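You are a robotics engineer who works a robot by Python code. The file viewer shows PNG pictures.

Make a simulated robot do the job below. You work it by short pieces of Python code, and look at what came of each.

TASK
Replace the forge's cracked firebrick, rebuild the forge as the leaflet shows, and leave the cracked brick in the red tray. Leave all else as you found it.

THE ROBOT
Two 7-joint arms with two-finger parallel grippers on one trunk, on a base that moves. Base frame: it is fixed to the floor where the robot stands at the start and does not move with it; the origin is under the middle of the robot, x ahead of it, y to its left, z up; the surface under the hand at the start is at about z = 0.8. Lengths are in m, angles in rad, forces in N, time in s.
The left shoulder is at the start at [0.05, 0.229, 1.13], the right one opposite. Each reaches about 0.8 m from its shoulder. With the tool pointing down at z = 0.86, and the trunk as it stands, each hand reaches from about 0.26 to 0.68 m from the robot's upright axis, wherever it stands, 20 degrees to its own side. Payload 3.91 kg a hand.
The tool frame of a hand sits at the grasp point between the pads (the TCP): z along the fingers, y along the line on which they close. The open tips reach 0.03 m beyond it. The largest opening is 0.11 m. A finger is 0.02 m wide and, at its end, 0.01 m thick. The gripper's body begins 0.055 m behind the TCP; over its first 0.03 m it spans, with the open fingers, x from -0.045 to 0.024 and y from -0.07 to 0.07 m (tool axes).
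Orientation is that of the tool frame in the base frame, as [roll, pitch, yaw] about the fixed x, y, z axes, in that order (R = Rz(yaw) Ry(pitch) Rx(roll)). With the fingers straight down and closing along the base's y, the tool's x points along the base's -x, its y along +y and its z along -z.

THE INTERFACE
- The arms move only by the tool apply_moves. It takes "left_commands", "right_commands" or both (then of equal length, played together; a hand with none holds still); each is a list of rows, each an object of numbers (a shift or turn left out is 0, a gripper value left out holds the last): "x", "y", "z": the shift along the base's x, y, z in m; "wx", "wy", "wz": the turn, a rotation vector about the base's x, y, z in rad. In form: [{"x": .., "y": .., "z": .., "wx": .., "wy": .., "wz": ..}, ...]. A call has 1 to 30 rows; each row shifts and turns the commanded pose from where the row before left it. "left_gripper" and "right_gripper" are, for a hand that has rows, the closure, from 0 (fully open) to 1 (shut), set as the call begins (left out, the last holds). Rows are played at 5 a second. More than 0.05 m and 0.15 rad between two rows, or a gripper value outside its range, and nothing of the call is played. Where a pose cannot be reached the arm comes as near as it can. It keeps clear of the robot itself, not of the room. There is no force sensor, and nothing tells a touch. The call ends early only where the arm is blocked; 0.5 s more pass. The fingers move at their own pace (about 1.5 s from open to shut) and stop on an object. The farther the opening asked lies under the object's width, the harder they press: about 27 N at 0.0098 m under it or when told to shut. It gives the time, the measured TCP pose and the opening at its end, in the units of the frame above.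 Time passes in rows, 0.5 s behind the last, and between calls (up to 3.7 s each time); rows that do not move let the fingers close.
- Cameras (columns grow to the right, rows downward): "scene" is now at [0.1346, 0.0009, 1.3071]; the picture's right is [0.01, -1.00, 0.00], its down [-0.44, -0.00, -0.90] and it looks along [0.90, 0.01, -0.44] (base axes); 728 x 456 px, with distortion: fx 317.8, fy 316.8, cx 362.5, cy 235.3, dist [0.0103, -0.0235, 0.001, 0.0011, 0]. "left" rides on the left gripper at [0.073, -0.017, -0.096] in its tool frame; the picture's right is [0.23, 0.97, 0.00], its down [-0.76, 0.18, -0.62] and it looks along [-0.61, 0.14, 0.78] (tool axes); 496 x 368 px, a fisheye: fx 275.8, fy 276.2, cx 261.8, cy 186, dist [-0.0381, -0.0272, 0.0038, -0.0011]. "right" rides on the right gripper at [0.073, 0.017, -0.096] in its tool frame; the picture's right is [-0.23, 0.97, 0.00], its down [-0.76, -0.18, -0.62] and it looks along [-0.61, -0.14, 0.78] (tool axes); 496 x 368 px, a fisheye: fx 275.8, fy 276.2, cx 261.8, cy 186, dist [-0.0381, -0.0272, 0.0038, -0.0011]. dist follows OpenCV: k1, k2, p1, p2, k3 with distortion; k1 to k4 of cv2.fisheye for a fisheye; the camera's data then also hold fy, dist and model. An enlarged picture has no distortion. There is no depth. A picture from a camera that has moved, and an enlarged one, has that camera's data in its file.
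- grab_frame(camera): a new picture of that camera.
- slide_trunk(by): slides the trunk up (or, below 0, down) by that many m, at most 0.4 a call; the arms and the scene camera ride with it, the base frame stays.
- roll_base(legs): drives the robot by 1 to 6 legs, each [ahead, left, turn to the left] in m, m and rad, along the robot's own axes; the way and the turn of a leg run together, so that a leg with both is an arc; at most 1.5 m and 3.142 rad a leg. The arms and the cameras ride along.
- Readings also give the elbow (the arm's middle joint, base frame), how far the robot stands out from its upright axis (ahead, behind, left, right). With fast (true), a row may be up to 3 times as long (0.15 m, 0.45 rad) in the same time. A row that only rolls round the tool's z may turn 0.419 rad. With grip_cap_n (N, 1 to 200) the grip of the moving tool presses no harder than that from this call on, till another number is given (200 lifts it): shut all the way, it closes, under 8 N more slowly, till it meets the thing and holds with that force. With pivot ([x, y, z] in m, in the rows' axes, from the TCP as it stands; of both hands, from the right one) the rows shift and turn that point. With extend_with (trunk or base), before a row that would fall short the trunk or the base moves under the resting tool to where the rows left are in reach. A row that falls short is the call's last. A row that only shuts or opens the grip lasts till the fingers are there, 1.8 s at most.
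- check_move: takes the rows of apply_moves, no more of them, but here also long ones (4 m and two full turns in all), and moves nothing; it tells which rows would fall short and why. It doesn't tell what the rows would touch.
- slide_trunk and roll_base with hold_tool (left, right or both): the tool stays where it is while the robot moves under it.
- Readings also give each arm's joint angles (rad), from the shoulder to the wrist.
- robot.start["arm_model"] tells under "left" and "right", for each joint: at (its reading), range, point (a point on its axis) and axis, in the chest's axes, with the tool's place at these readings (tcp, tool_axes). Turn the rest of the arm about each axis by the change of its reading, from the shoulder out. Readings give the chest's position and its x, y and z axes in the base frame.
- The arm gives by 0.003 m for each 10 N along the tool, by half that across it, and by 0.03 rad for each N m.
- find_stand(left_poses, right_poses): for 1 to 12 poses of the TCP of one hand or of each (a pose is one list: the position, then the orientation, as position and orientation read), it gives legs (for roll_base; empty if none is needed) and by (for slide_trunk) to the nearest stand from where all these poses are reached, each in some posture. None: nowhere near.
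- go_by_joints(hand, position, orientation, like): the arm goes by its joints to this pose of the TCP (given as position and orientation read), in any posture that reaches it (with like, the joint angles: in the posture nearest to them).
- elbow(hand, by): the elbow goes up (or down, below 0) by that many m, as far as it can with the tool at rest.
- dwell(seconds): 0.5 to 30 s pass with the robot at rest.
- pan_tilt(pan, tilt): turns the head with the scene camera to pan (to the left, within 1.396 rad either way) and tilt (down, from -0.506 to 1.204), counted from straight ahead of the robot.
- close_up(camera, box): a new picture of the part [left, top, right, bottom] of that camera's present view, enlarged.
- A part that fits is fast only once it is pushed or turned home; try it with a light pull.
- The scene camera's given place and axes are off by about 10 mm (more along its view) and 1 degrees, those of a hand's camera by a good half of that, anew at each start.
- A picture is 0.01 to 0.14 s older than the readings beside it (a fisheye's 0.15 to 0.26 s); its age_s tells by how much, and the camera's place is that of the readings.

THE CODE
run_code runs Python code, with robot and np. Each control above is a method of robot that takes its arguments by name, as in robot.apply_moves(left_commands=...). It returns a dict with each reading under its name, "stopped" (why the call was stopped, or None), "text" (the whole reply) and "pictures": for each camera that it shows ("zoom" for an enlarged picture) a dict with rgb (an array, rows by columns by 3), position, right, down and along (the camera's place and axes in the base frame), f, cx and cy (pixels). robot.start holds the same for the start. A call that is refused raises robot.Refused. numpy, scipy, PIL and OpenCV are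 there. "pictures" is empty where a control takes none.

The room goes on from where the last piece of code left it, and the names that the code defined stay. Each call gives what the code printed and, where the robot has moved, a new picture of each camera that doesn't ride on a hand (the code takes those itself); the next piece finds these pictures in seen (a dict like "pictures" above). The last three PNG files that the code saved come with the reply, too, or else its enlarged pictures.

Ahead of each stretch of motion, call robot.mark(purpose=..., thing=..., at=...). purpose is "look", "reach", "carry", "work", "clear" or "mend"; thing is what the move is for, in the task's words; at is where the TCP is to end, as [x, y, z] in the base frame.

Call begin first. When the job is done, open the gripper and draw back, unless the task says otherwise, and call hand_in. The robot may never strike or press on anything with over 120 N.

Request:
begin()

```text
The code runs in /workdir/runs/start0.
clock: 0.0
left_position: [0.3798, 0.2819, 1.0771]
left_orientation: [-3.141, -0.001, 3.14]
left_finger_gap: 0.1102
left_joint angles: [-0.414, 2.232, 0.602, 2.011, 2.152, -1.401, 0.721]
left_elbow: [0.1437, 0.4675, 1.3072]
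right_position: [0.5034, -0.0742, 1.0375]
right_orientation: [-3.141, 0.0, 3.141]
right_finger_gap: 0.1101
right_joint angles: [1.642, 0.361, -1.361, 1.421, -1.539, 1.813, -2.072]
right_elbow: [0.3459, -0.3207, 1.1524]
trunk travel left (down, up): [-0.35, 0.153]
robot x, y, heading: [0.0044, 0.0016, -0.001]
stands out: [0.549, 0.295, 0.541, 0.387]
chest position: [0.0002, -0.0002, 1.1301]
chest axes: [[1.0, 0.0, 0.0], [0.0, 1.0, 0.0], [0.0, 0.0, 1.0]]
head pan, tilt: [0.009, 0.459]
at 0 s; pictures: scene
```

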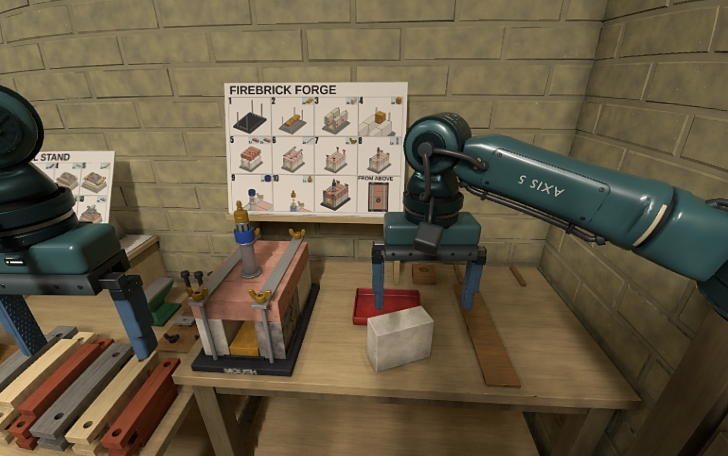

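```python
from PIL import Image
import cv2
def save(p,name): Image.fromarray(np.asarray(p['rgb']).astype(np.uint8)).save(name)
r=robot.close_up(camera='scene',box=[215,75,415,225]); print(r['text']); save(r['pictures']['zoom'],'leaf.png')
r=robot.close_up(camera='scene',box=[160,185,380,395]); save(r['pictures']['zoom'],'forge.png')
r=robot.close_up(camera='scene',box=[330,240,560,400]); save(r['pictures']['zoom'],'tray.png')
print({k:v for k,v in robot.start.items() if k not in('pictures',)})
```

```text
3.00 times; it has an f, cx and cy of its own
{'stopped': None, 'text': 'clock: 0.0\nleft_position: [0.3798, 0.2819, 1.0771]\nleft_orientation: [-3.141, -0.001, 3.14]\nleft_finger_gap: 0.1102\nleft_joint angles: [-0.414, 2.232, 0.602, 2.011, 2.152, -1.401, 0.721]\nleft_elbow: [0.1437, 0.4675, 1.3072]\nright_position: [0.5034, -0.0742, 1.0375]\nright_orientation: [-3.141, 0.0, 3.141]\nright_finger_gap: 0.1101\nright_joint angles: [1.642, 0.361, -1.361, 1.421, -1.539, 1.813, -2.072]\nright_elbow: [0.3459, -0.3207, 1.1524]\ntrunk travel left (down, up): [-0.35, 0.153]\nrobot x, y, heading: [0.0044, 0.0016, -0.001]\nstands out: [0.549, 0.295, 0.541, 0.387]\nchest position: [0.0002, -0.0002, 1.1301]\nchest axes: [[1.0, 0.0, 0.0], [0.0, 1.0, 0.0], [0.0, 0.0, 1.0]]\nhead pan, tilt: [0.009, 0.459]', 'clock': 0.0, 'left_position': [0.3798, 0.2819, 1.0771], 'left_orientation': [-3.141, -0.001, 3.14], 'left_finger_gap': 0.1102, 'left_joint angles': [-0.414, 2.232, 0.602, 2.011, 2.152, -1.401, 0.721], 'left_elbow': [0.1437, 0.4675, 1.3072], 'right_position': [0.5034, -0.0742, 1.0375], 'right_orientation': [-3.141, 0.0, 3.141], 'right_finger_gap': 0.1101, 'right_joint angles': [1.642, 0.361, -1.361, 1.421, -1.539, 1.813, -2.072], 'right_elbow': [0.3459, -0.3207, 1.1524], 'trunk travel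 left (down, up)': [-0.35, 0.153], 'robot x, y, heading': [0.0044, 0.0016, -0.001], 'stands out': [0.549, 0.295, 0.541, 0.387], 'chest position': [0.0002, -0.0002, 1.1301], 'chest axes': [[1.0, 0.0, 0.0], [0.0, 1.0, 0.0], [0.0, 0.0, 1.0]], 'head pan, tilt': [0.009, 0.459], 'arm_model': {'left': {'at': [-0.41382, 2.23175, 0.60231, 2.01044, 2.15251, -1.40132, 0.72152], 'range': [[-1.15192, 2.96706], [-0.40143, 2.56563], [-2.56563, 2.56563], [0.03491, 2.51327], [-2.86234, 2.86234], [-2.00713, 2.00713], [-3.00197, 3.00197]], 'point': [[0.05, 0.1646, 0.0], [0.05, 0.229, 0.0], [0.073, 0.3024, 0.0523], [0.1452, 0.4668, 0.1758], [0.2287, 0.4156, 0.1705], [0.3797, 0.2829, 0.1361], [0.3797, 0.2829, 0.0811]], 'axis': [[0.0, -1.0, 0.0], [0.9156, 0.0, -0.4021], [-0.2468, -0.7894, -0.562], [0.2572, 0.5058, -0.8234], [-0.7404, 0.6508, 0.1685], [-0.6602, -0.7511, -0.0002], [-0.0003, -0.0001, 1.0]], 'slides': [False, False, False, False, False, False, False], 'tcp': [0.3798, 0.2829, -0.0539], 'tool_axes': [[-1.0, -0.0003, -0.0003], [-0.0003, 1.0, 0.0001], [0.0003, 0.0001, -1.0]]}, 'right': {'at': [1.64218, 0.36146, -1.36083, 1.42087, -1.53868, 1.81287, -2.07118], 'range': [[-1.15192, 2.96706], [-0.40143, 2.56563], [-2.56563, 2.56563], [0.03491, 2.51327], [-2.86234, 2.86234], [-2.00713, 2.00713], [-3.00197, 3.00197]], 'point': [[0.05, -0.1646, 0.0], [0.05, -0.229, 0.0], [0.1368, -0.2619, 0.0062], [0.3458, -0.3203, 0.0253], [0.408, -0.2483, 0.049], [0.503, -0.0745, 0.098], [0.5031, -0.0745, 0.043]], 'axis': [[0.0, -1.0, 0.0], [0.0713, 0.0, -0.9975], [0.933, -0.3536, 0.0667], [-0.1433, -0.195, 0.9703], [0.4658, 0.8517, 0.24], [-0.8773, 0.4799, 0.0], [0.0001, 0.0002, -1.0]], 'slides': [False, False, False, False, False, False, False], 'tcp': [0.5031, -0.0745, -0.092], 'tool_axes': [[-1.0, 0.0001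, -0.0001], [0.0001, 1.0, 0.0002], [0.0001, 0.0002, -1.0]]}}}
at 0 s; pictures: leaf.png, forge.png, tray.png
```

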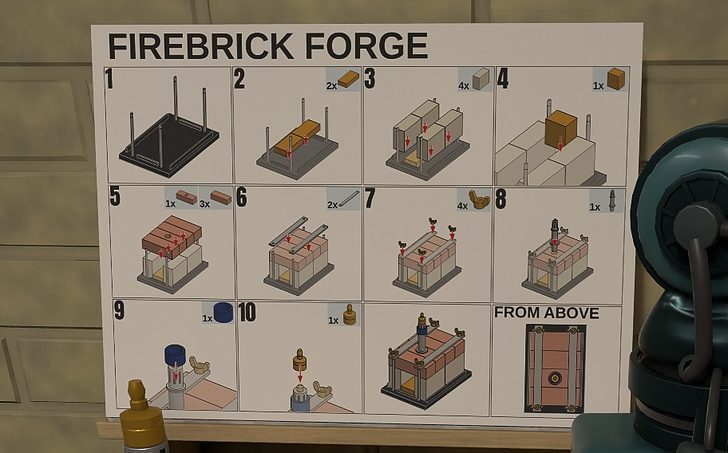

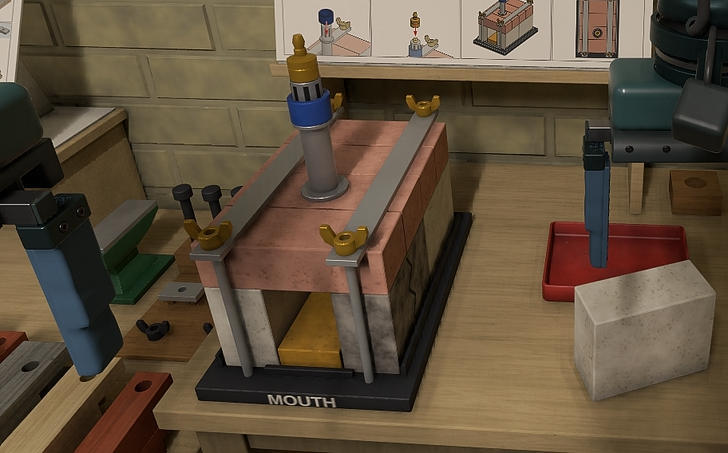

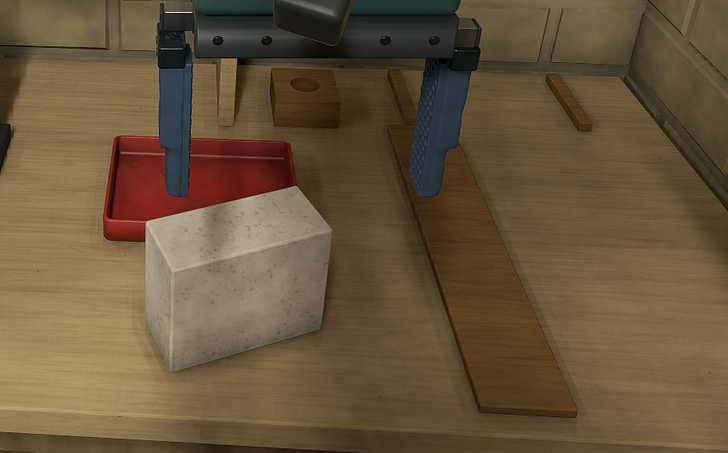

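```python
def zoom(box,name,cam='scene'):
    r=robot.close_up(camera=cam,box=box); p=r['pictures']['zoom']; save(p,name); return p
zoom([225,92,320,138],'a.png');zoom([312,92,407,138],'b.png');zoom([225,133,320,178],'c.png')
```

```text
at 0 s; pictures: a.png, b.png, c.png
```

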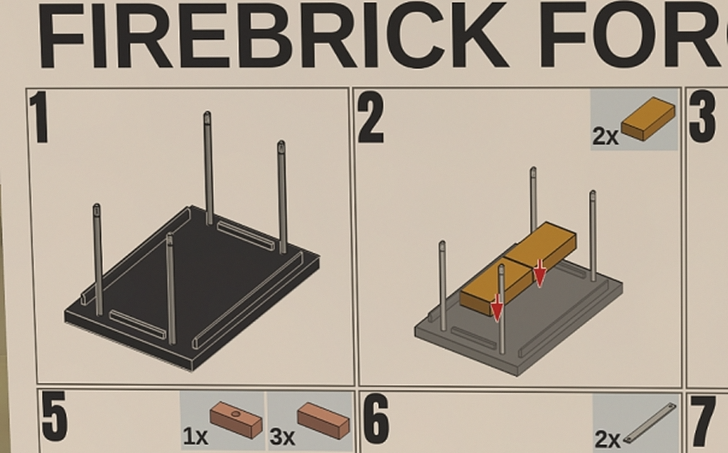

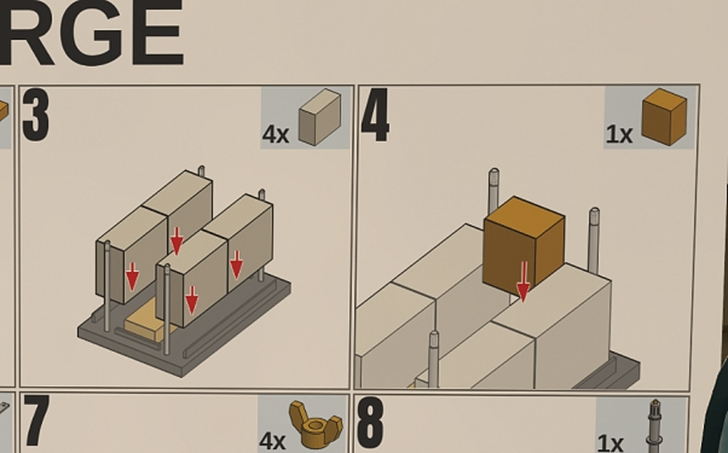

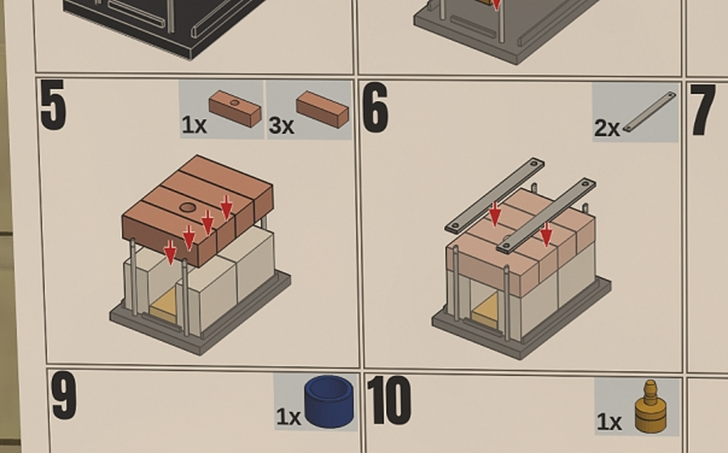

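```python
zoom([312,133,407,178],'a.png');zoom([225,170,320,216],'b.png');zoom([312,170,407,216],'c.png')
```

```text
at 0 s; pictures: a.png, b.png, c.png
```

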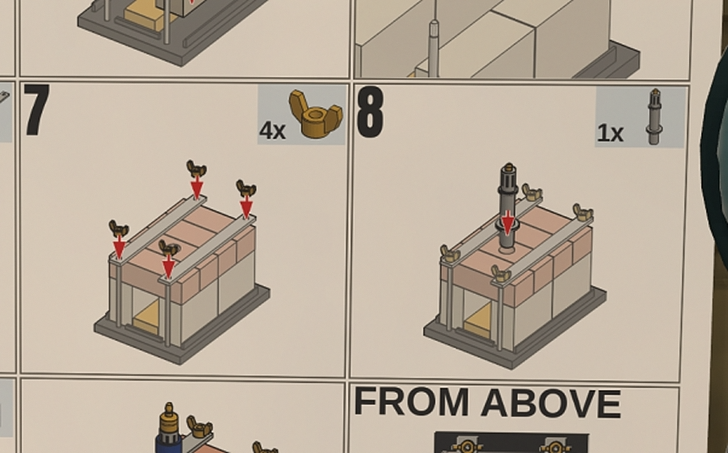

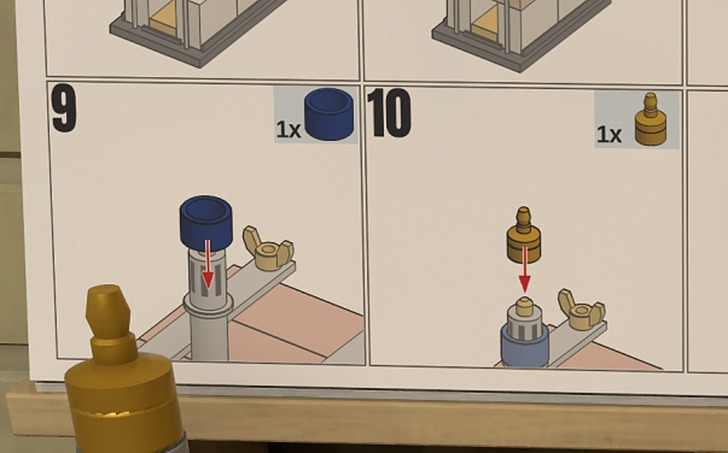

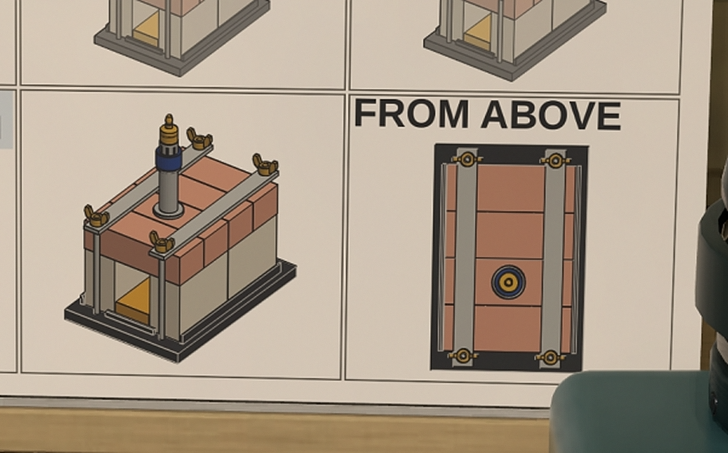

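```python
L0=robot.grab_frame(camera='left')['pictures']['left'];R0=robot.grab_frame(camera='right')['pictures']['right']
S0=robot.grab_frame(camera='scene')['pictures']['scene']
save(L0,'a.png');save(R0,'b.png')
for p in (L0,R0,S0): print({k:v for k,v in p.items() if k!='rgb'})
zoom([180,245,330,385],'c.png')
```

```text
{'position': array([0.3062, 0.2665, 1.1712]), 'right': array([-0.2289,  0.9735, -0.0014]), 'down': array([0.7607, 0.1798, 0.6237]), 'along': array([ 0.6074,  0.1418, -0.7817]), 'f': 275.8, 'cx': 261.8, 'cy': 186.0, 'fy': 276.2, 'dist': array([-0.0381, -0.0272,  0.0038, -0.0011]), 'model': 'fisheye', 'age_s': 0.205}
{'position': array([ 0.4322, -0.057 ,  1.1343]), 'right': array([ 2.281e-01,  9.736e-01, -3.000e-04]), 'down': array([ 0.7616, -0.1783,  0.6231]), 'along': array([ 0.6066, -0.1424, -0.7822]), 'f': 275.8, 'cx': 261.8, 'cy': 186.0, 'fy': 276.2, 'dist': array([-0.0381, -0.0272,  0.0038, -0.0011]), 'model': 'fisheye', 'age_s': 0.218}
{'position': array([1.3460e-01, 9.0000e-04, 1.3071e+00]), 'right': array([ 0.0089, -1.    ,  0.    ]), 'down': array([-0.4435, -0.004 , -0.8963]), 'along': array([ 0.8962,  0.008 , -0.4435]), 'f': 317.8, 'cx': 362.5, 'cy': 235.3, 'fy': 316.8, 'dist': array([ 0.0103, -0.0235,  0.001 ,  0.0011,  0.    ]), 'model': 'radial', 'age_s': 0.134}
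at 0 s; pictures: a.png, b.png, c.png
```

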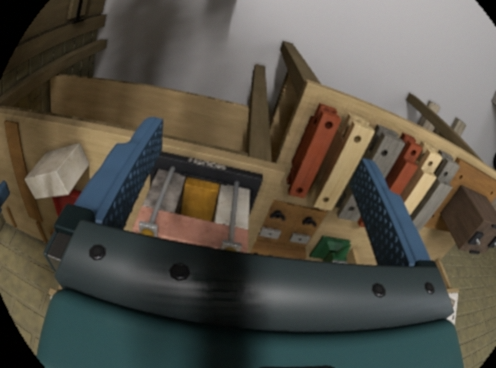

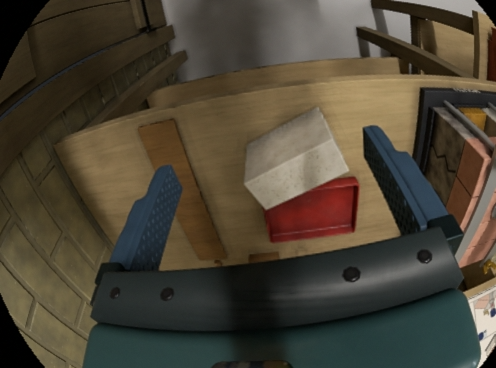

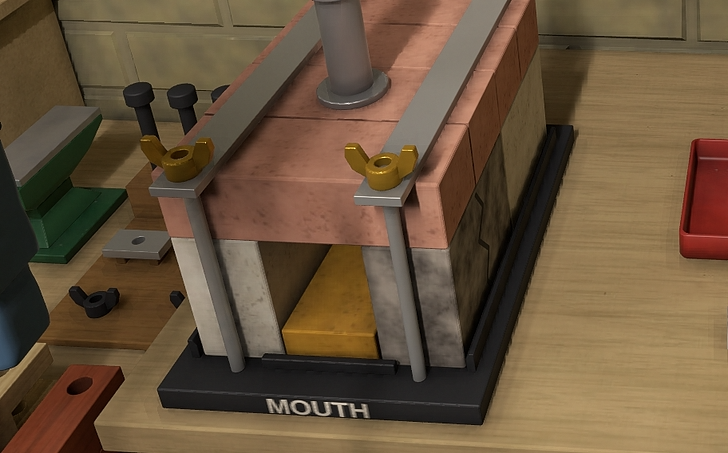

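```python
zoom([255,275,335,375],'a.png');zoom([185,272,285,322],'b.png');zoom([215,195,315,285],'c.png')
```

```text
at 0 s; pictures: a.png, b.png, c.png
```

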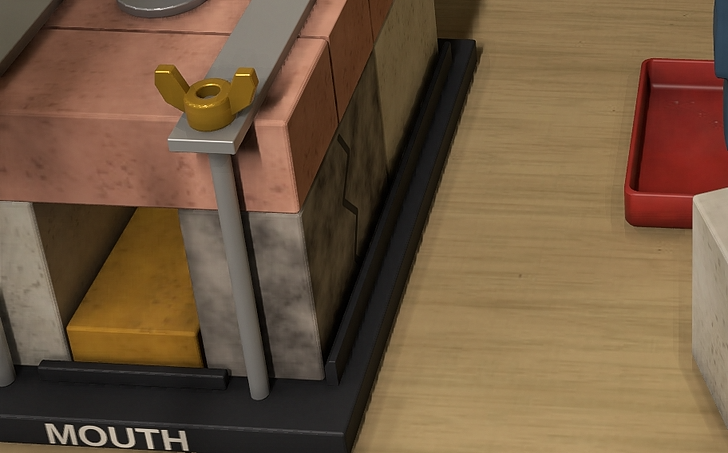

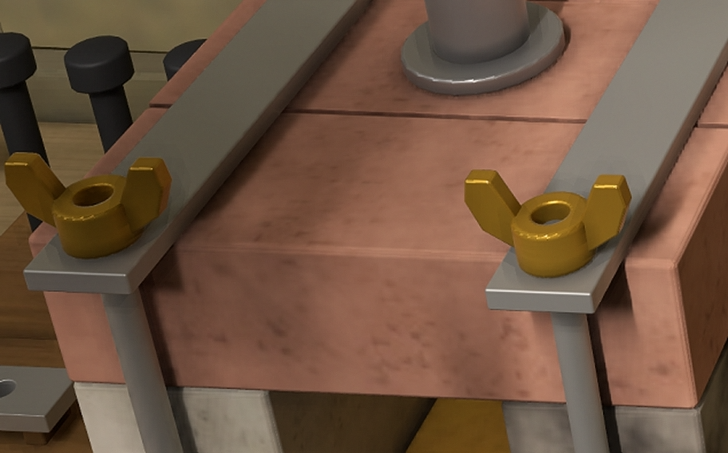

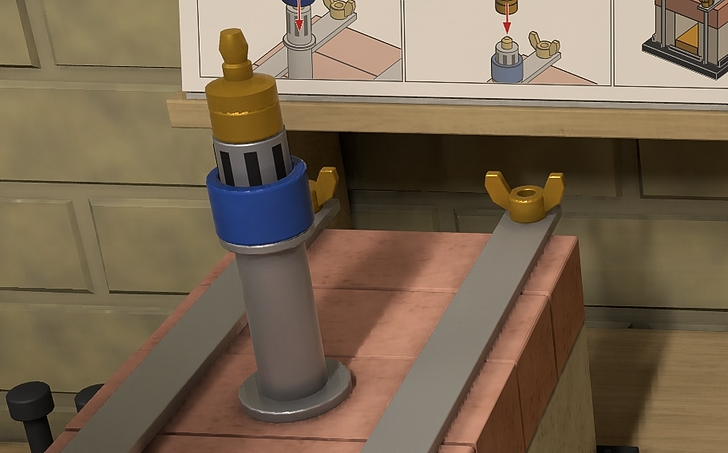

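```python
zoom([396,80,496,280],'a.png','right');zoom([400,250,540,330],'b.png');zoom([130,140,290,270],'c.png','left')
```

```text
at 0 s; pictures: a.png, b.png, c.png
```

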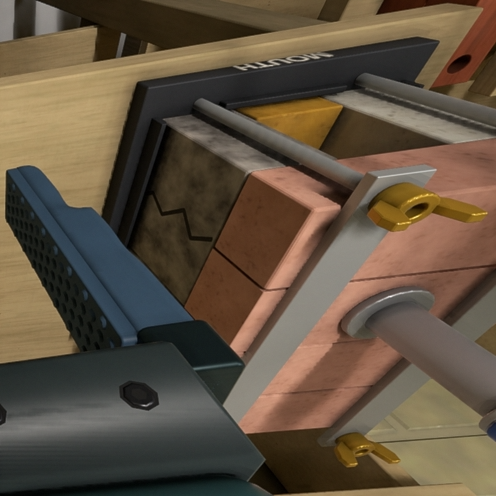

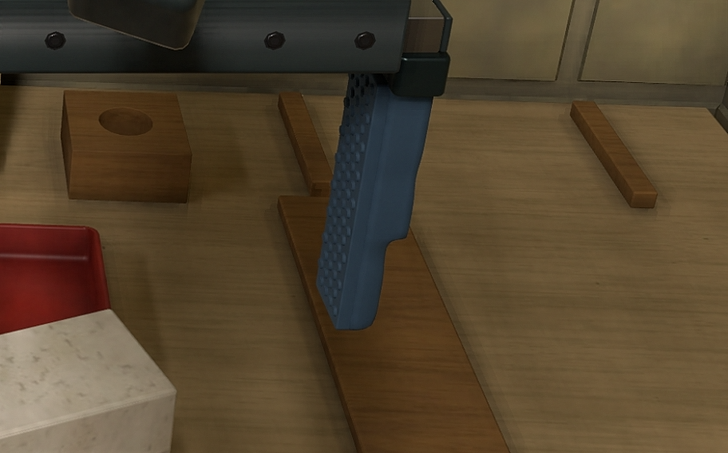

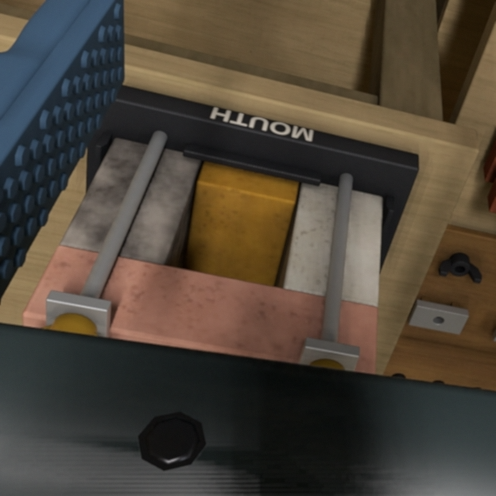

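```python
from scipy.spatial.transform import Rotation as Rot
np.set_printoptions(precision=4,suppress=True,linewidth=150)
def camray(p,u,v):
    fy=p.get('fy',p['f']); d=p.get('dist',None); m=p.get('model',None)
    K=np.array([[p['f'],0,p['cx']],[0,fy,p['cy']],[0,0,1.]])
    pt=np.array([[[u,v]]],float)
    if d is None: x,y=(u-p['cx'])/p['f'],(v-p['cy'])/fy
    elif m=='fisheye': x,y=cv2.fisheye.undistortPoints(pt,K,np.array(d))[0,0]
    else: x,y=cv2.undistortPoints(pt,K,np.array(d))[0,0]
    r=np.array([x,y,1.]); return r/np.linalg.norm(r)
def axes(p): return np.array([p['right'],p['down'],p['along']]).T
def ray(p,u,v): return np.array(p['position']),axes(p)@camray(p,u,v)
def onz(p,u,v,z):
    o,d=ray(p,u,v); return o+d*(z-o[2])/d[2]
def proj(p,X):
    X=np.atleast_2d(X).astype(float); c=(X-np.array(p['position']))@axes(p)
    fy=p.get('fy',p['f']); d=p.get('dist',None); m=p.get('model',None)
    K=np.array([[p['f'],0,p['cx']],[0,fy,p['cy']],[0,0,1.]])
    if d is None: return np.c_[p['f']*c[:,0]/c[:,2]+p['cx'],fy*c[:,1]/c[:,2]+p['cy']]
    if m=='fisheye': return cv2.fisheye.projectPoints(c[None],np.zeros(3),np.zeros(3),K,np.array(d))[0][0]
    return cv2.projectPoints(c,np.zeros(3),np.zeros(3),K,np.array(d))[0][:,0]
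def tri(*obs):
    A=np.zeros((3,3));b=np.zeros(3);rs=[ray(*o) for o in obs]
    for o,d in rs: M=np.eye(3)-np.outer(d,d);A+=M;b+=M@o
    X=np.linalg.solve(A,b); return X,[round(float(np.linalg.norm(np.cross(X-o,d))),4) for o,d in rs]
Zf=zoom([160,185,380,395],'a.png'); Zr=zoom([396,80,496,280],'b.png','right'); Zl=zoom([130,140,290,270],'c.png','left')
print({k:v for k,v in Zf.items() if k!='rgb'});print({k:v for k,v in Zr.items() if k!='rgb'})
print('nut FR',tri((Zf,344,237),(Zr,418,208)))
print('nut BR',tri((Zf,424,104),(Zr,353,455)))
print('base FR top',tri((Zf,411,398),(Zr,137,82)))
print('base FL top',tri((Zf,195,388),(Zr,438,40),(Zl,418,155)))
print('rod FR foot',tri((Zf,369,380),(Zr,200,106),(Zl,160,137)))
print('rod FL foot',tri((Zf,248,374),(Zr,361,80),(Zl,346,179)))
print('roof FR top',tri((Zf,382,252),(Zr,340,207)))
print('wall FR top',tri((Zf,389,296),(Zr,247,173),(Zl,60,246)))
for n,uv in dict(tableFL=(173,376),tableFR=(641,402),tableBR=(540,266),boardFL=(486,386),boardFR=(520,387),boardBL=(455,285),trayFL=(354,324),brickF=(376,372),brickFR=(430,357),brickL=(368,357),blockFL=(415,285),blockFR=(437,285),bat2F=(524,286),bat2B=(513,267),bat1B=(456,266)).items(): print(n,onz(S0,*uv,0.8))
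```

```text
{'position': array([0.1346, 0.0009, 1.3071]), 'right': array([ 0.0089, -1.    ,  0.    ]), 'down': array([-0.4435, -0.004 , -0.8963]), 'along': array([ 0.8962,  0.008 , -0.4435]), 'f': 681.9, 'cx': 563.5, 'cy': 108.5, 'age_s': 0.134}
{'position': array([ 0.4322, -0.057 ,  1.1343]), 'right': array([ 0.2281,  0.9736, -0.0003]), 'down': array([ 0.7616, -0.1783,  0.6231]), 'along': array([ 0.6066, -0.1424, -0.7822]), 'f': 422.1, 'cx': -160.0, 'cy': 266.3, 'age_s': 0.218}
nut FR (array([0.5963, 0.1885, 0.9585]), [0.0004, 0.0004])
nut BR (array([0.6716, 0.129 , 1.0404]), [0.0043, 0.0043])
base FR top (array([0.5723, 0.1431, 0.7954]), [0.0007, 0.0007])
base FL top (array([0.5778, 0.3354, 0.8023]), [0.0058, 0.0085, 0.0086])
rod FR foot (array([0.5891, 0.1821, 0.8074]), [0.0055, 0.0065, 0.0032])
rod FL foot (array([0.597 , 0.2948, 0.8048]), [0.0068, 0.0064, 0.0045])
roof FR top (array([0.5897, 0.1565, 0.9517]), [0.0032, 0.0032])
wall FR top (array([0.5969, 0.156 , 0.8977]), [0.0032, 0.0037, 0.0017])
tableFL [0.5525 0.3649 0.8   ]
tableFR [ 0.5028 -0.4844  0.8   ]
tableBR [ 0.9561 -0.5248  0.8   ]
boardFL [ 0.5371 -0.2217  0.8   ]
boardFR [ 0.5354 -0.2831  0.8   ]
boardBL [ 0.8551 -0.245   0.8   ]
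trayFL [0.6986 0.0255 0.8   ]
brickF [ 0.5661 -0.0211  0.8   ]
brickFR [ 0.6039 -0.1314  0.8   ]
brickL [ 0.6026 -0.006   0.8   ]
blockFL [ 0.8539 -0.136   0.8   ]
blockFR [ 0.8545 -0.1959  0.8   ]
bat2F [ 0.8525 -0.4309  0.8   ]
bat2B [ 0.9496 -0.4413  0.8   ]
bat1B [ 0.9534 -0.2727  0.8   ]
at 0 s; pictures: a.png, b.png, c.png
```

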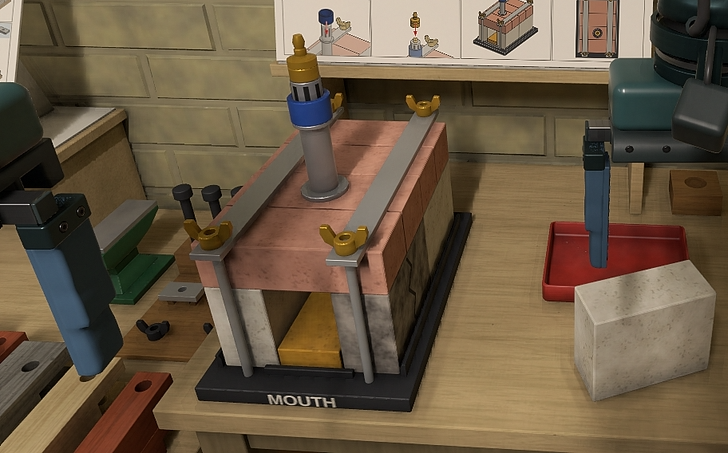

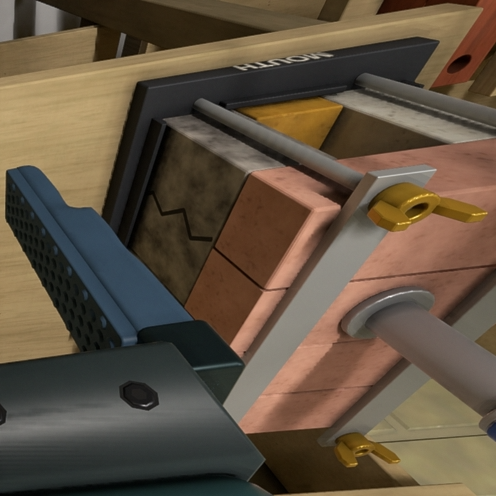

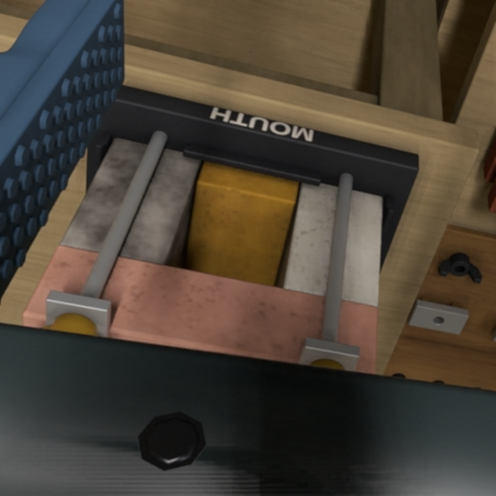

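```python
robot.mark(purpose='look',thing='floor room before the bench',at=[0.5034,-0.0742,1.0375])
r=robot.pan_tilt(pan=0.15,tilt=1.0); print(r['text'])
S1=robot.grab_frame(camera='scene')['pictures']['scene']; print({k:v for k,v in S1.items() if k!='rgb'})
```

```text
clock: 1.4
left_position: [0.3798, 0.2819, 1.0771]
left_orientation: [-3.141, -0.001, 3.14]
left_finger_gap: 0.1102
left_joint angles: [-0.414, 2.232, 0.602, 2.011, 2.152, -1.401, 0.721]
left_elbow: [0.1437, 0.4675, 1.3072]
right_position: [0.5034, -0.0742, 1.0375]
right_orientation: [-3.141, 0.0, 3.141]
right_finger_gap: 0.1101
right_joint angles: [1.642, 0.361, -1.361, 1.421, -1.539, 1.813, -2.072]
right_elbow: [0.3459, -0.3207, 1.1524]
trunk travel left (down, up): [-0.35, 0.153]
robot x, y, heading: [0.0044, 0.0016, -0.001]
stands out: [0.549, 0.295, 0.541, 0.387]
chest position: [0.0002, -0.0002, 1.1301]
chest axes: [[1.0, 0.0, 0.0], [0.0, 1.0, 0.0], [0.0, 0.0, 1.0]]
head pan, tilt: [0.15, 0.998]
{'position': array([0.1063, 0.0117, 1.2565]), 'right': array([ 0.15  , -0.9887,  0.    ]), 'down': array([-0.8311, -0.1261, -0.5416]), 'along': array([ 0.5355,  0.0812, -0.8406]), 'f': 317.8, 'cx': 362.5, 'cy': 235.3, 'fy': 316.8, 'dist': array([ 0.0103, -0.0235,  0.001 ,  0.0011,  0.    ]), 'model': 'radial', 'age_s': 0.13}
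at 1 s; pictures: scene
```

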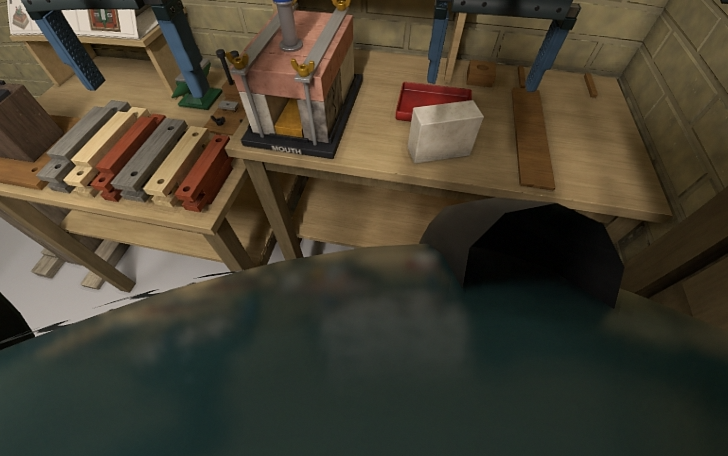

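```python
print('neigh corner',tri((S1,213,231),(L0,308,82)))
print('table FL',tri((S1,226,150),(L0,281,165),(S0,173,376)))
print('table FR',tri((S1,672,216),(R0,55,143),(S0,641,402)))
print('board FL',tri((S1,521,185),(R0,175,120),(S0,486,386)))
print('board FR',tri((S1,554,188),(R0,139,125),(S0,520,387)))
print('neigh leg foot',onz(S1,250,270,0),onz(S1,295,258,0),onz(L0,257,67,0),onz(L0,287,44,0))
Z1=zoom([220,0,400,165],'a.png'); Z2=zoom([385,50,615,200],'b.png'); Z3=zoom([120,95,380,275],'c.png','right')
```

```text
neigh corner (array([0.4247, 0.3779, 0.6999]), [0.0002, 0.0002])
table FL (array([0.5313, 0.3463, 0.8268]), [0.0041, 0.0036, 0.0007])
table FR (array([ 0.5218, -0.4938,  0.7822]), [0.0127, 0.0142, 0.0095])
board FL (array([ 0.5543, -0.2224,  0.79  ]), [0.0088, 0.01, 0.009])
board FR (array([ 0.542 , -0.2761,  0.8022]), [0.0097, 0.0116, 0.0099])
neigh leg foot [0.653  0.5946 0.    ] [0.7409 0.4149 0.    ] [0.5891 0.3104 0.    ] [0.4564 0.4081 0.    ]
at 1 s; pictures: a.png, b.png, c.png
```

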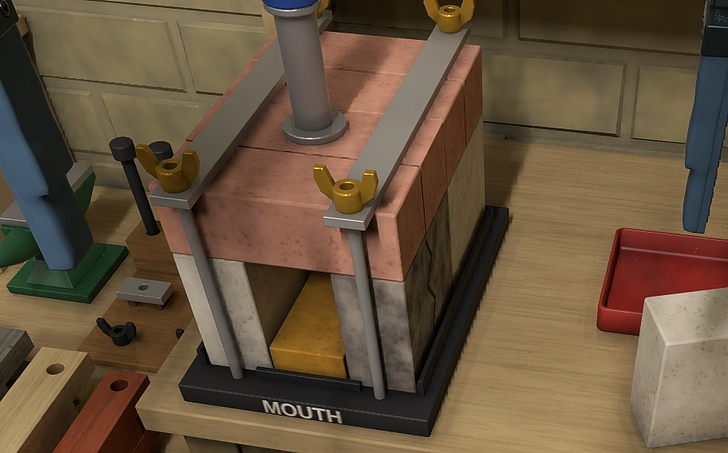

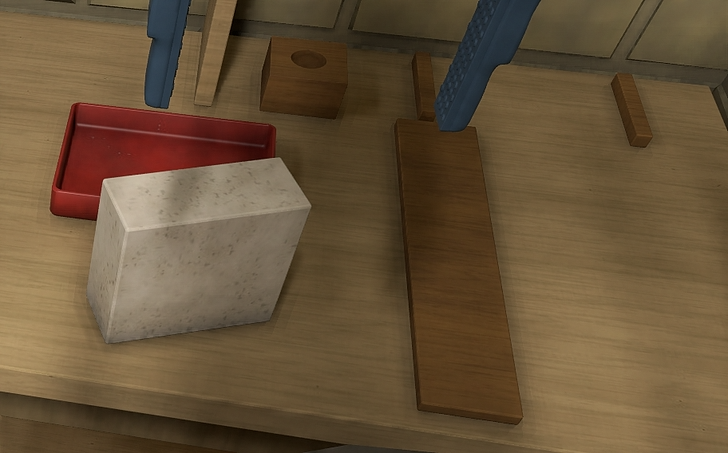

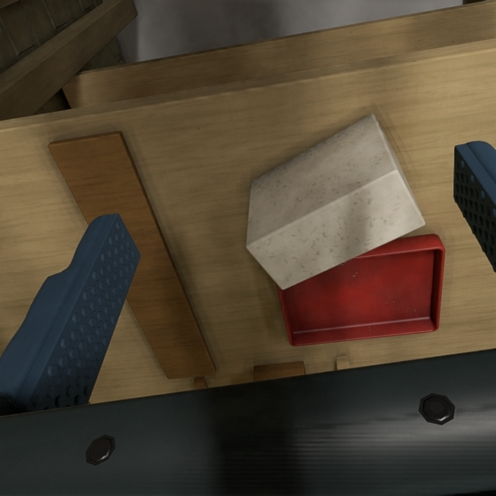

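```python
import time,pickle
VIEWS={}
sift=cv2.SIFT_create(nfeatures=1500,contrastThreshold=0.012)
def hires(cam,name,nx=3,ny=3,region=None):
    full=robot.grab_frame(camera=cam)['pictures'][cam]
    H,W=full['rgb'].shape[:2]
    x0,y0,x1,y1=region or (0,0,W,H)
    tiles=[];rays=[];des=[]
    for j in range(ny):
        for i in range(nx):
            b=[x0+(x1-x0)*i/nx,y0+(y1-y0)*j/ny,x0+(x1-x0)*(i+1)/nx,y0+(y1-y0)*(j+1)/ny]
            try: p=robot.close_up(camera=cam,box=[int(round(t)) for t in b])['pictures']['zoom']
            except robot.Refused as e: print('ref',b,e); continue
            tiles.append(p)
            g=cv2.cvtColor(np.asarray(p['rgb']).astype(np.uint8),cv2.COLOR_RGB2GRAY)
            kp,d=sift.detectAndCompute(g,None)
            if d is None: continue
            uv=np.array([k.pt for k in kp])
            r=np.c_[(uv[:,0]-p['cx'])/p['f'],(uv[:,1]-p['cy'])/p['f'],np.ones(len(uv))]
            r=r@axes(p).T@axes(full)
            rays.append(r/np.linalg.norm(r,axis=1)[:,None]);des.append(d)
    V=dict(cam=cam,full=full,tiles=tiles,rays=np.vstack(rays),des=np.vstack(des)); VIEWS[name]=V; return V
t=time.time()
V=hires('scene','S1',4,2,(0,0,728,240));print(len(V['rays']),time.time()-t)
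V=hires('left','L0',3,2,(20,20,480,270));print(len(V['rays']),time.time()-t)
V=hires('right','R0',3,2,(20,20,490,270));print(len(V['rays']),time.time()-t)
print([(p['rgb'].shape,p['f']) for p in V['tiles']])
save(V['tiles'][4],'a.png')
d=[np.pi,0,np.pi]
print(robot.find_stand(left_poses=[[0.85,0.29,0.99]+d,[0.85,0.18,0.99]+d,[0.6,0.29,0.99]+d,[0.7,0.07,0.81]+d],right_poses=[[0.715,0.18,1.0]+d,[0.7,-0.25,0.81]+d,[0.63,0.235,1.0]+d]))
```

```text
5838 12.255163669586182
4238 23.668206214904785
3214 34.36566519737244
[((496, 496, 3), 249.4), ((496, 496, 3), 719.9), ((496, 496, 3), 355.2), ((496, 496, 3), 445.9), ((496, 496, 3), 818.3), ((496, 496, 3), 500.6)]
{'stopped': None, 'text': 'legs: None\nby: None', 'legs': None, 'by': None, 'pictures': {}}
at 1 s; pictures: scene, a.png
```

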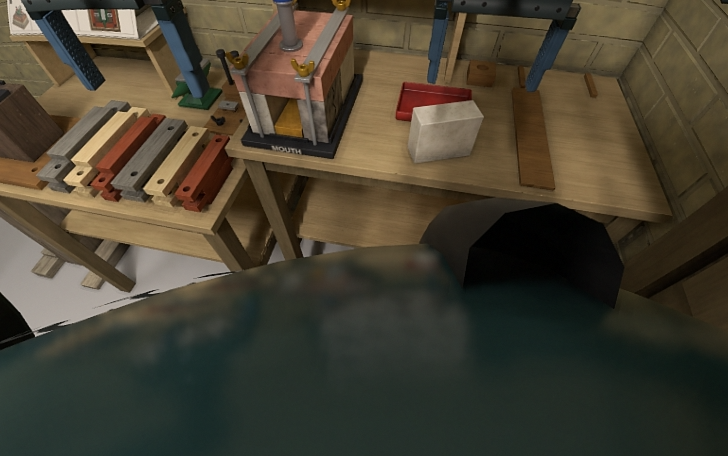

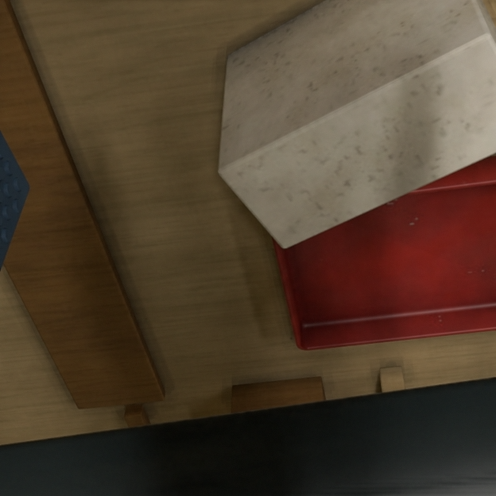

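```python
print('BR nut',onz(Zf,424,104,0.9585),onz(Z1,448,14,0.9585),'FR',onz(Zf,344,237,0.9585),onz(Z1,347,187,0.9585),'FL',onz(Zf,209,234,0.9585),onz(Z1,169,168,0.9585))
print('BL',tri((Zf,325,103),(Zr,353,455)))
for L,R in [([[0.85,0.29,0.99],[0.85,0.18,0.99],[0.6,0.29,0.99]],None),([[0.85,0.29,0.97]],None),([[0.85,0.29,0.97],[0.85,0.18,0.97]],[[0.68,0.19,0.97]]),(None,[[0.715,0.18,1.0],[0.7,-0.25,0.81],[0.63,0.235,1.0]]),([[0.85,0.29,0.97],[0.85,0.18,0.97]],[[0.68,0.19,0.97],[0.7,-0.25,0.81]])]:
    kw={}
    if L: kw['left_poses']=[p+d for p in L]
    if R: kw['right_poses']=[p+d for p in R]
    print(robot.find_stand(**kw)['text'])
```

```text
BR nut [0.8494 0.1703 0.9585] [0.8687 0.1747 0.9585] FR [0.5955 0.1883 0.9585] [0.6184 0.1915 0.9585] FL [0.5986 0.3029 0.9585] [0.6227 0.31   0.9585]
BL (array([0.882 , 0.2979, 0.9463]), [0.0027, 0.0027])
legs: [[0.225, 0.0, 0.0], [0.0, 0.0, -0.524]]
by: 0.0
legs: [[0.225, 0.0, 0.0], [0.0, 0.0, -0.524]]
by: 0.0
legs: [[0.225, 0.15, 0.0], [0.0, 0.0, -0.262]]
by: 0.0
legs: [[0.225, 0.15, 0.0], [0.0, 0.0, 0.262]]
by: 0.0
legs: [[0.225, 0.15, 0.0], [0.0, 0.0, -0.262]]
by: 0.0
at 1 s; pictures: scene
```

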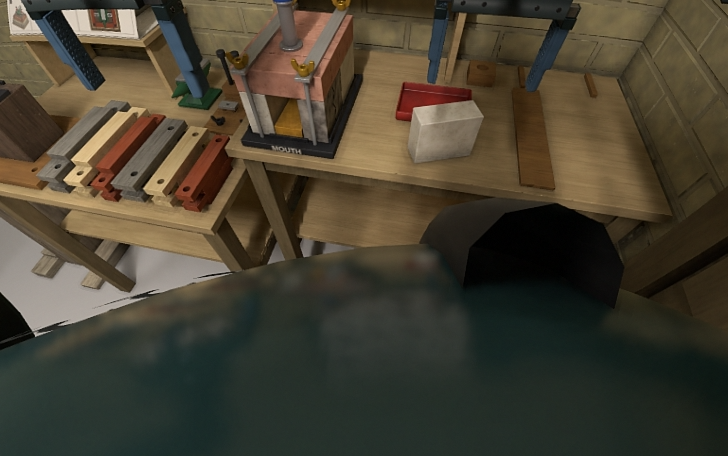

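```python
from scipy.optimize import least_squares
AM=robot.start['arm_model']
def fk(hand,q,full=False):
    m=AM[hand];T=np.eye(4);pts=[]
    for i in range(7):
        a=np.array(m['axis'][i]);a=a/np.linalg.norm(a);p=np.array(m['point'][i])
        pts.append((T@np.r_[p,1])[:3])
        R=Rot.from_rotvec(a*(q[i]-m['at'][i])).as_matrix();E=np.eye(4);E[:3,:3]=R;E[:3,3]=p-R@p;T=T@E
    P=(T@np.r_[m['tcp'],1])[:3];R=T[:3,:3]@np.array(m['tool_axes']).T
    return (P,R,pts) if full else (P,R)
for h in('left','right'):
    best=[]
    for e in np.linspace(0.035,1.0,12):
        q=np.array(AM[h]['at']);q[3]=e;P,R,pts=fk(h,q,True);best.append((round(e,2),round(np.linalg.norm(pts[5]-pts[1]),4)))
    print(h,best)
print(fk('left',AM['left']['at']))
def Rdown(yaw=0.,tilt=0.):
    # yaw 0: camera toward the robot, closing along y; tilt leans the fingers ahead (away from camera side)
    return Rot.from_euler('z',yaw).as_matrix()@Rot.from_euler('y',-tilt).as_matrix()@np.diag([-1.,1,-1])
# how far does the controller go at present?
for dx in (0.25,0.27,0.28,0.29):
    print(dx,robot.check_move(left_commands=[dict(x=dx,y=-0.05,z=-0.1)])['text'])
```

```text
left [(np.float64(0.04), np.float64(0.6106)), (np.float64(0.12), np.float64(0.6113)), (np.float64(0.21), np.float64(0.6108)), (np.float64(0.3), np.float64(0.6092)), (np.float64(0.39), np.float64(0.6064)), (np.float64(0.47), np.float64(0.6024)), (np.float64(0.56), np.float64(0.5972)), (np.float64(0.65), np.float64(0.5909)), (np.float64(0.74), np.float64(0.5835)), (np.float64(0.82), np.float64(0.5749)), (np.float64(0.91), np.float64(0.5653)), (np.float64(1.0), np.float64(0.5545))]
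right [(np.float64(0.04), np.float64(0.6106)), (np.float64(0.12), np.float64(0.6113)), (np.float64(0.21), np.float64(0.6108)), (np.float64(0.3), np.float64(0.6092)), (np.float64(0.39), np.float64(0.6063)), (np.float64(0.47), np.float64(0.6023)), (np.float64(0.56), np.float64(0.5972)), (np.float64(0.65), np.float64(0.5909)), (np.float64(0.74), np.float64(0.5835)), (np.float64(0.82), np.float64(0.5749)), (np.float64(0.91), np.float64(0.5653)), (np.float64(1.0), np.float64(0.5545))]
(array([ 0.3798,  0.2829, -0.0539]), array([[-1.    , -0.0003,  0.0003],
       [-0.0003,  1.    ,  0.0001],
       [-0.0003,  0.0001, -1.    ]]))
0.25 left hand would fall short: row 1 (row 1: joint 1, 2 at its end (1 is at the shoulder); short by 0.07 m and 0.0 rad; another posture of the arm reaches the last pose; with extend_with the robot looks for a place from which the rows are in reach)
0.27 left hand would fall short: row 1 (row 1: joint 1, 2 at its end (1 is at the shoulder); short by 0.089 m and 0.0 rad; another posture of the arm reaches the last pose; with extend_with the robot looks for a place from which the rows are in reach)
0.28 left hand would fall short: row 1 (row 1: joint 1, 2 at its end (1 is at the shoulder); short by 0.098 m and 0.0 rad; another posture of the arm reaches the last pose; with extend_with the robot looks for a place from which the rows are in reach)
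0.29 left hand would fall short: row 1 (row 1: joint 1, 2 at its end (1 is at the shoulder); short by 0.108 m and 0.0 rad; no clear posture reaches the last pose from here; it does with the base 0.1 m ahead and 0.0 to the left; it does with the tool turned by [0.367, -0.367, 0.0] rad about the base axes; with extend_with the robot looks for a place from which the rows are in reach)
at 1 s; pictures: scene
```

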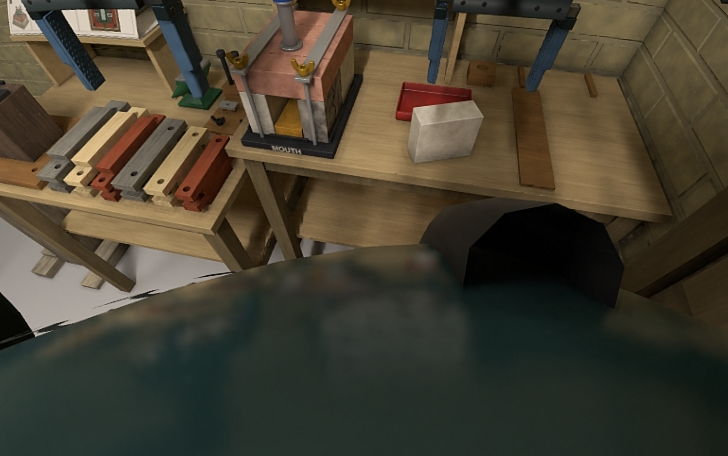

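```python
for u in (90,130,170,210,250,300,350): print(u,onz(L0,u,0,0.0),onz(L0,u,0,0.3),'|',onz(R0,u,0,0.0),onz(R0,u,0,0.3))
Za=zoom([60,0,330,130],'a.png','left');Zb=zoom([120,0,460,130],'b.png','right');Zc=zoom([200,140,460,290],'c.png')
```

```text
90 [ 0.3176 -0.5595  0.    ] [ 0.3146 -0.3479  0.3   ] | [ 0.0857 -0.7764  0.    ] [ 0.1774 -0.5861  0.3   ]
130 [ 0.3389 -0.3185  0.    ] [ 0.3305 -0.1687  0.3   ] | [ 0.2079 -0.5768  0.    ] [ 0.2672 -0.4393  0.3   ]
170 [ 0.3393 -0.1209  0.    ] [ 0.3308 -0.0216  0.3   ] | [ 0.2934 -0.4057  0.    ] [ 0.3301 -0.3135  0.3   ]
210 [0.325  0.0531 0.    ] [0.3201 0.1078 0.3   ] | [ 0.3559 -0.2488  0.    ] [ 0.3761 -0.198   0.3   ]
250 [0.2981 0.2143 0.    ] [0.3002 0.2277 0.3   ] | [ 0.402  -0.0974  0.    ] [ 0.41   -0.0867  0.3   ]
300 [0.2466 0.4094 0.    ] [0.2618 0.3728 0.3   ] | [0.4414 0.094  0.    ] [0.4389 0.0541 0.3   ]
350 [0.1707 0.6096 0.    ] [0.2054 0.5217 0.3   ] | [0.4618 0.3005 0.    ] [0.454  0.2059 0.3   ]
at 1 s; pictures: a.png, b.png, c.png
```

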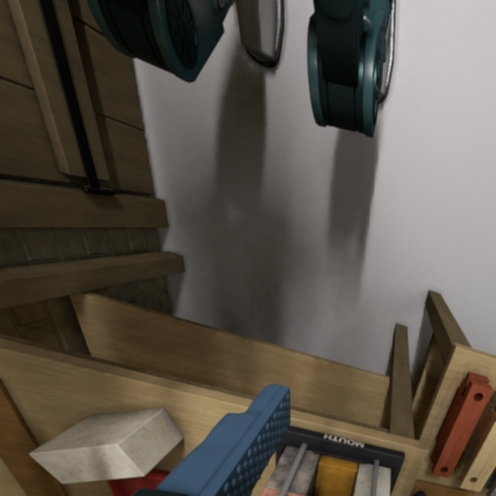

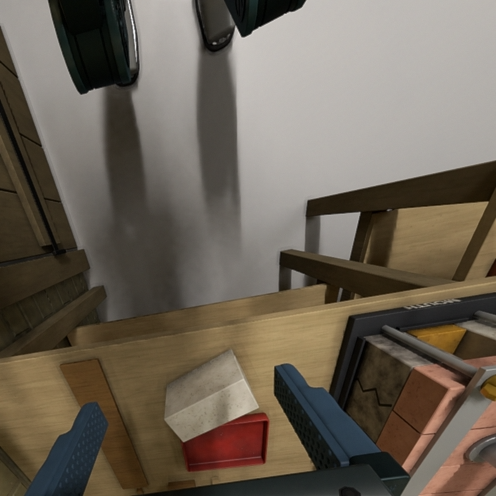

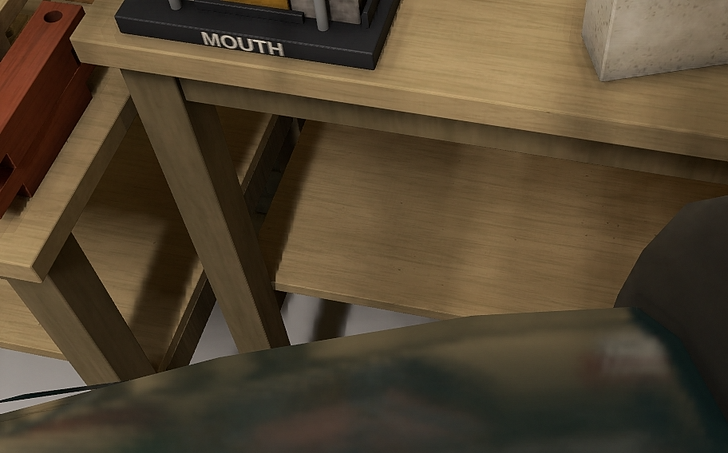

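```python
for n,Z,uv in [('La teal left',Za,(190,80)),('La grey',Za,(265,66)),('La teal right',Za,(345,133)),('Rb teal left',Zb,(105,92)),('Rb grey',Zb,(215,51)),('Rb teal r',Zb,(245,35))]:
    print(n,[onz(Z,*uv,z) for z in (0,0.1,0.3,0.8)])
print('leg',tri((Za,396,324),(Zb,281,252)),tri((Za,429,291),(Zb,307,201)))
print('legs on floor',onz(Za,396,324,0),onz(Zb,281,252,0),onz(Za,429,291,0),onz(Zb,307,201,0))
print('right leg',onz(Za,185,270,0),onz(Zb,104,287,0),'door',onz(Za,167,210,0),onz(Zb,86,252,0),onz(Za,135,60,0),onz(Zb,0,40,0))
print('shelf',tri((Za,389,377),(Zb,326,284),(Zc,272,287)),tri((Za,72,293),(Zb,74,325)))
```

```text
La teal left [array([ 0.1457, -0.3187,  0.    ]), array([ 0.1594, -0.2687,  0.1   ]), array([ 0.1868, -0.1688,  0.3   ]), array([0.2553, 0.081 , 0.8   ])]
La grey [array([ 0.0806, -0.1355,  0.    ]), array([ 0.0999, -0.1012,  0.1   ]), array([ 0.1384, -0.0325,  0.3   ]), array([0.2347, 0.1391, 0.8   ])]
La teal right [array([0.1466, 0.0671, 0.    ]), array([0.1602, 0.0841, 0.1   ]), array([0.1875, 0.1182, 0.3   ]), array([0.2556, 0.2033, 0.8   ])]
Rb teal left [array([ 0.0823, -0.1956,  0.    ]), array([ 0.1132, -0.1834,  0.1   ]), array([ 0.1749, -0.1589,  0.3   ]), array([ 0.3291, -0.0978,  0.8   ])]
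Rb grey [array([0.0871, 0.1226, 0.    ]), array([0.1175, 0.1068, 0.1   ]), array([0.1784, 0.0752, 0.3   ]), array([ 0.3305, -0.004 ,  0.8   ])]
Rb teal r [array([0.081 , 0.2033, 0.    ]), array([0.1119, 0.1803, 0.1   ]), array([0.1739, 0.1344, 0.3   ]), array([0.3287, 0.0198, 0.8   ])]
leg (array([0.5827, 0.3038, 0.0073]), [0.006, 0.006]) (array([ 0.4547,  0.393 , -0.0059]), [0.0052, 0.0052])
legs on floor [0.5787 0.3016 0.    ] [0.5893 0.3089 0.    ] [0.4492 0.3901 0.    ] [0.4592 0.3931 0.    ]
right leg [ 0.5769 -0.4184  0.    ] [ 0.5447 -0.4067  0.    ] door [ 0.4258 -0.4378  0.    ] [ 0.4175 -0.4243  0.    ] [ 0.1434 -0.4424  0.    ] [-0.0604 -0.4327  0.    ]
shelf (array([0.6315, 0.3051, 0.3816]), [0.006, 0.0077, 0.0045]) (array([ 0.5627, -0.3751,  0.4763]), [0.0005, 0.0005])
at 1 s; pictures: none, as the robot has not moved
```

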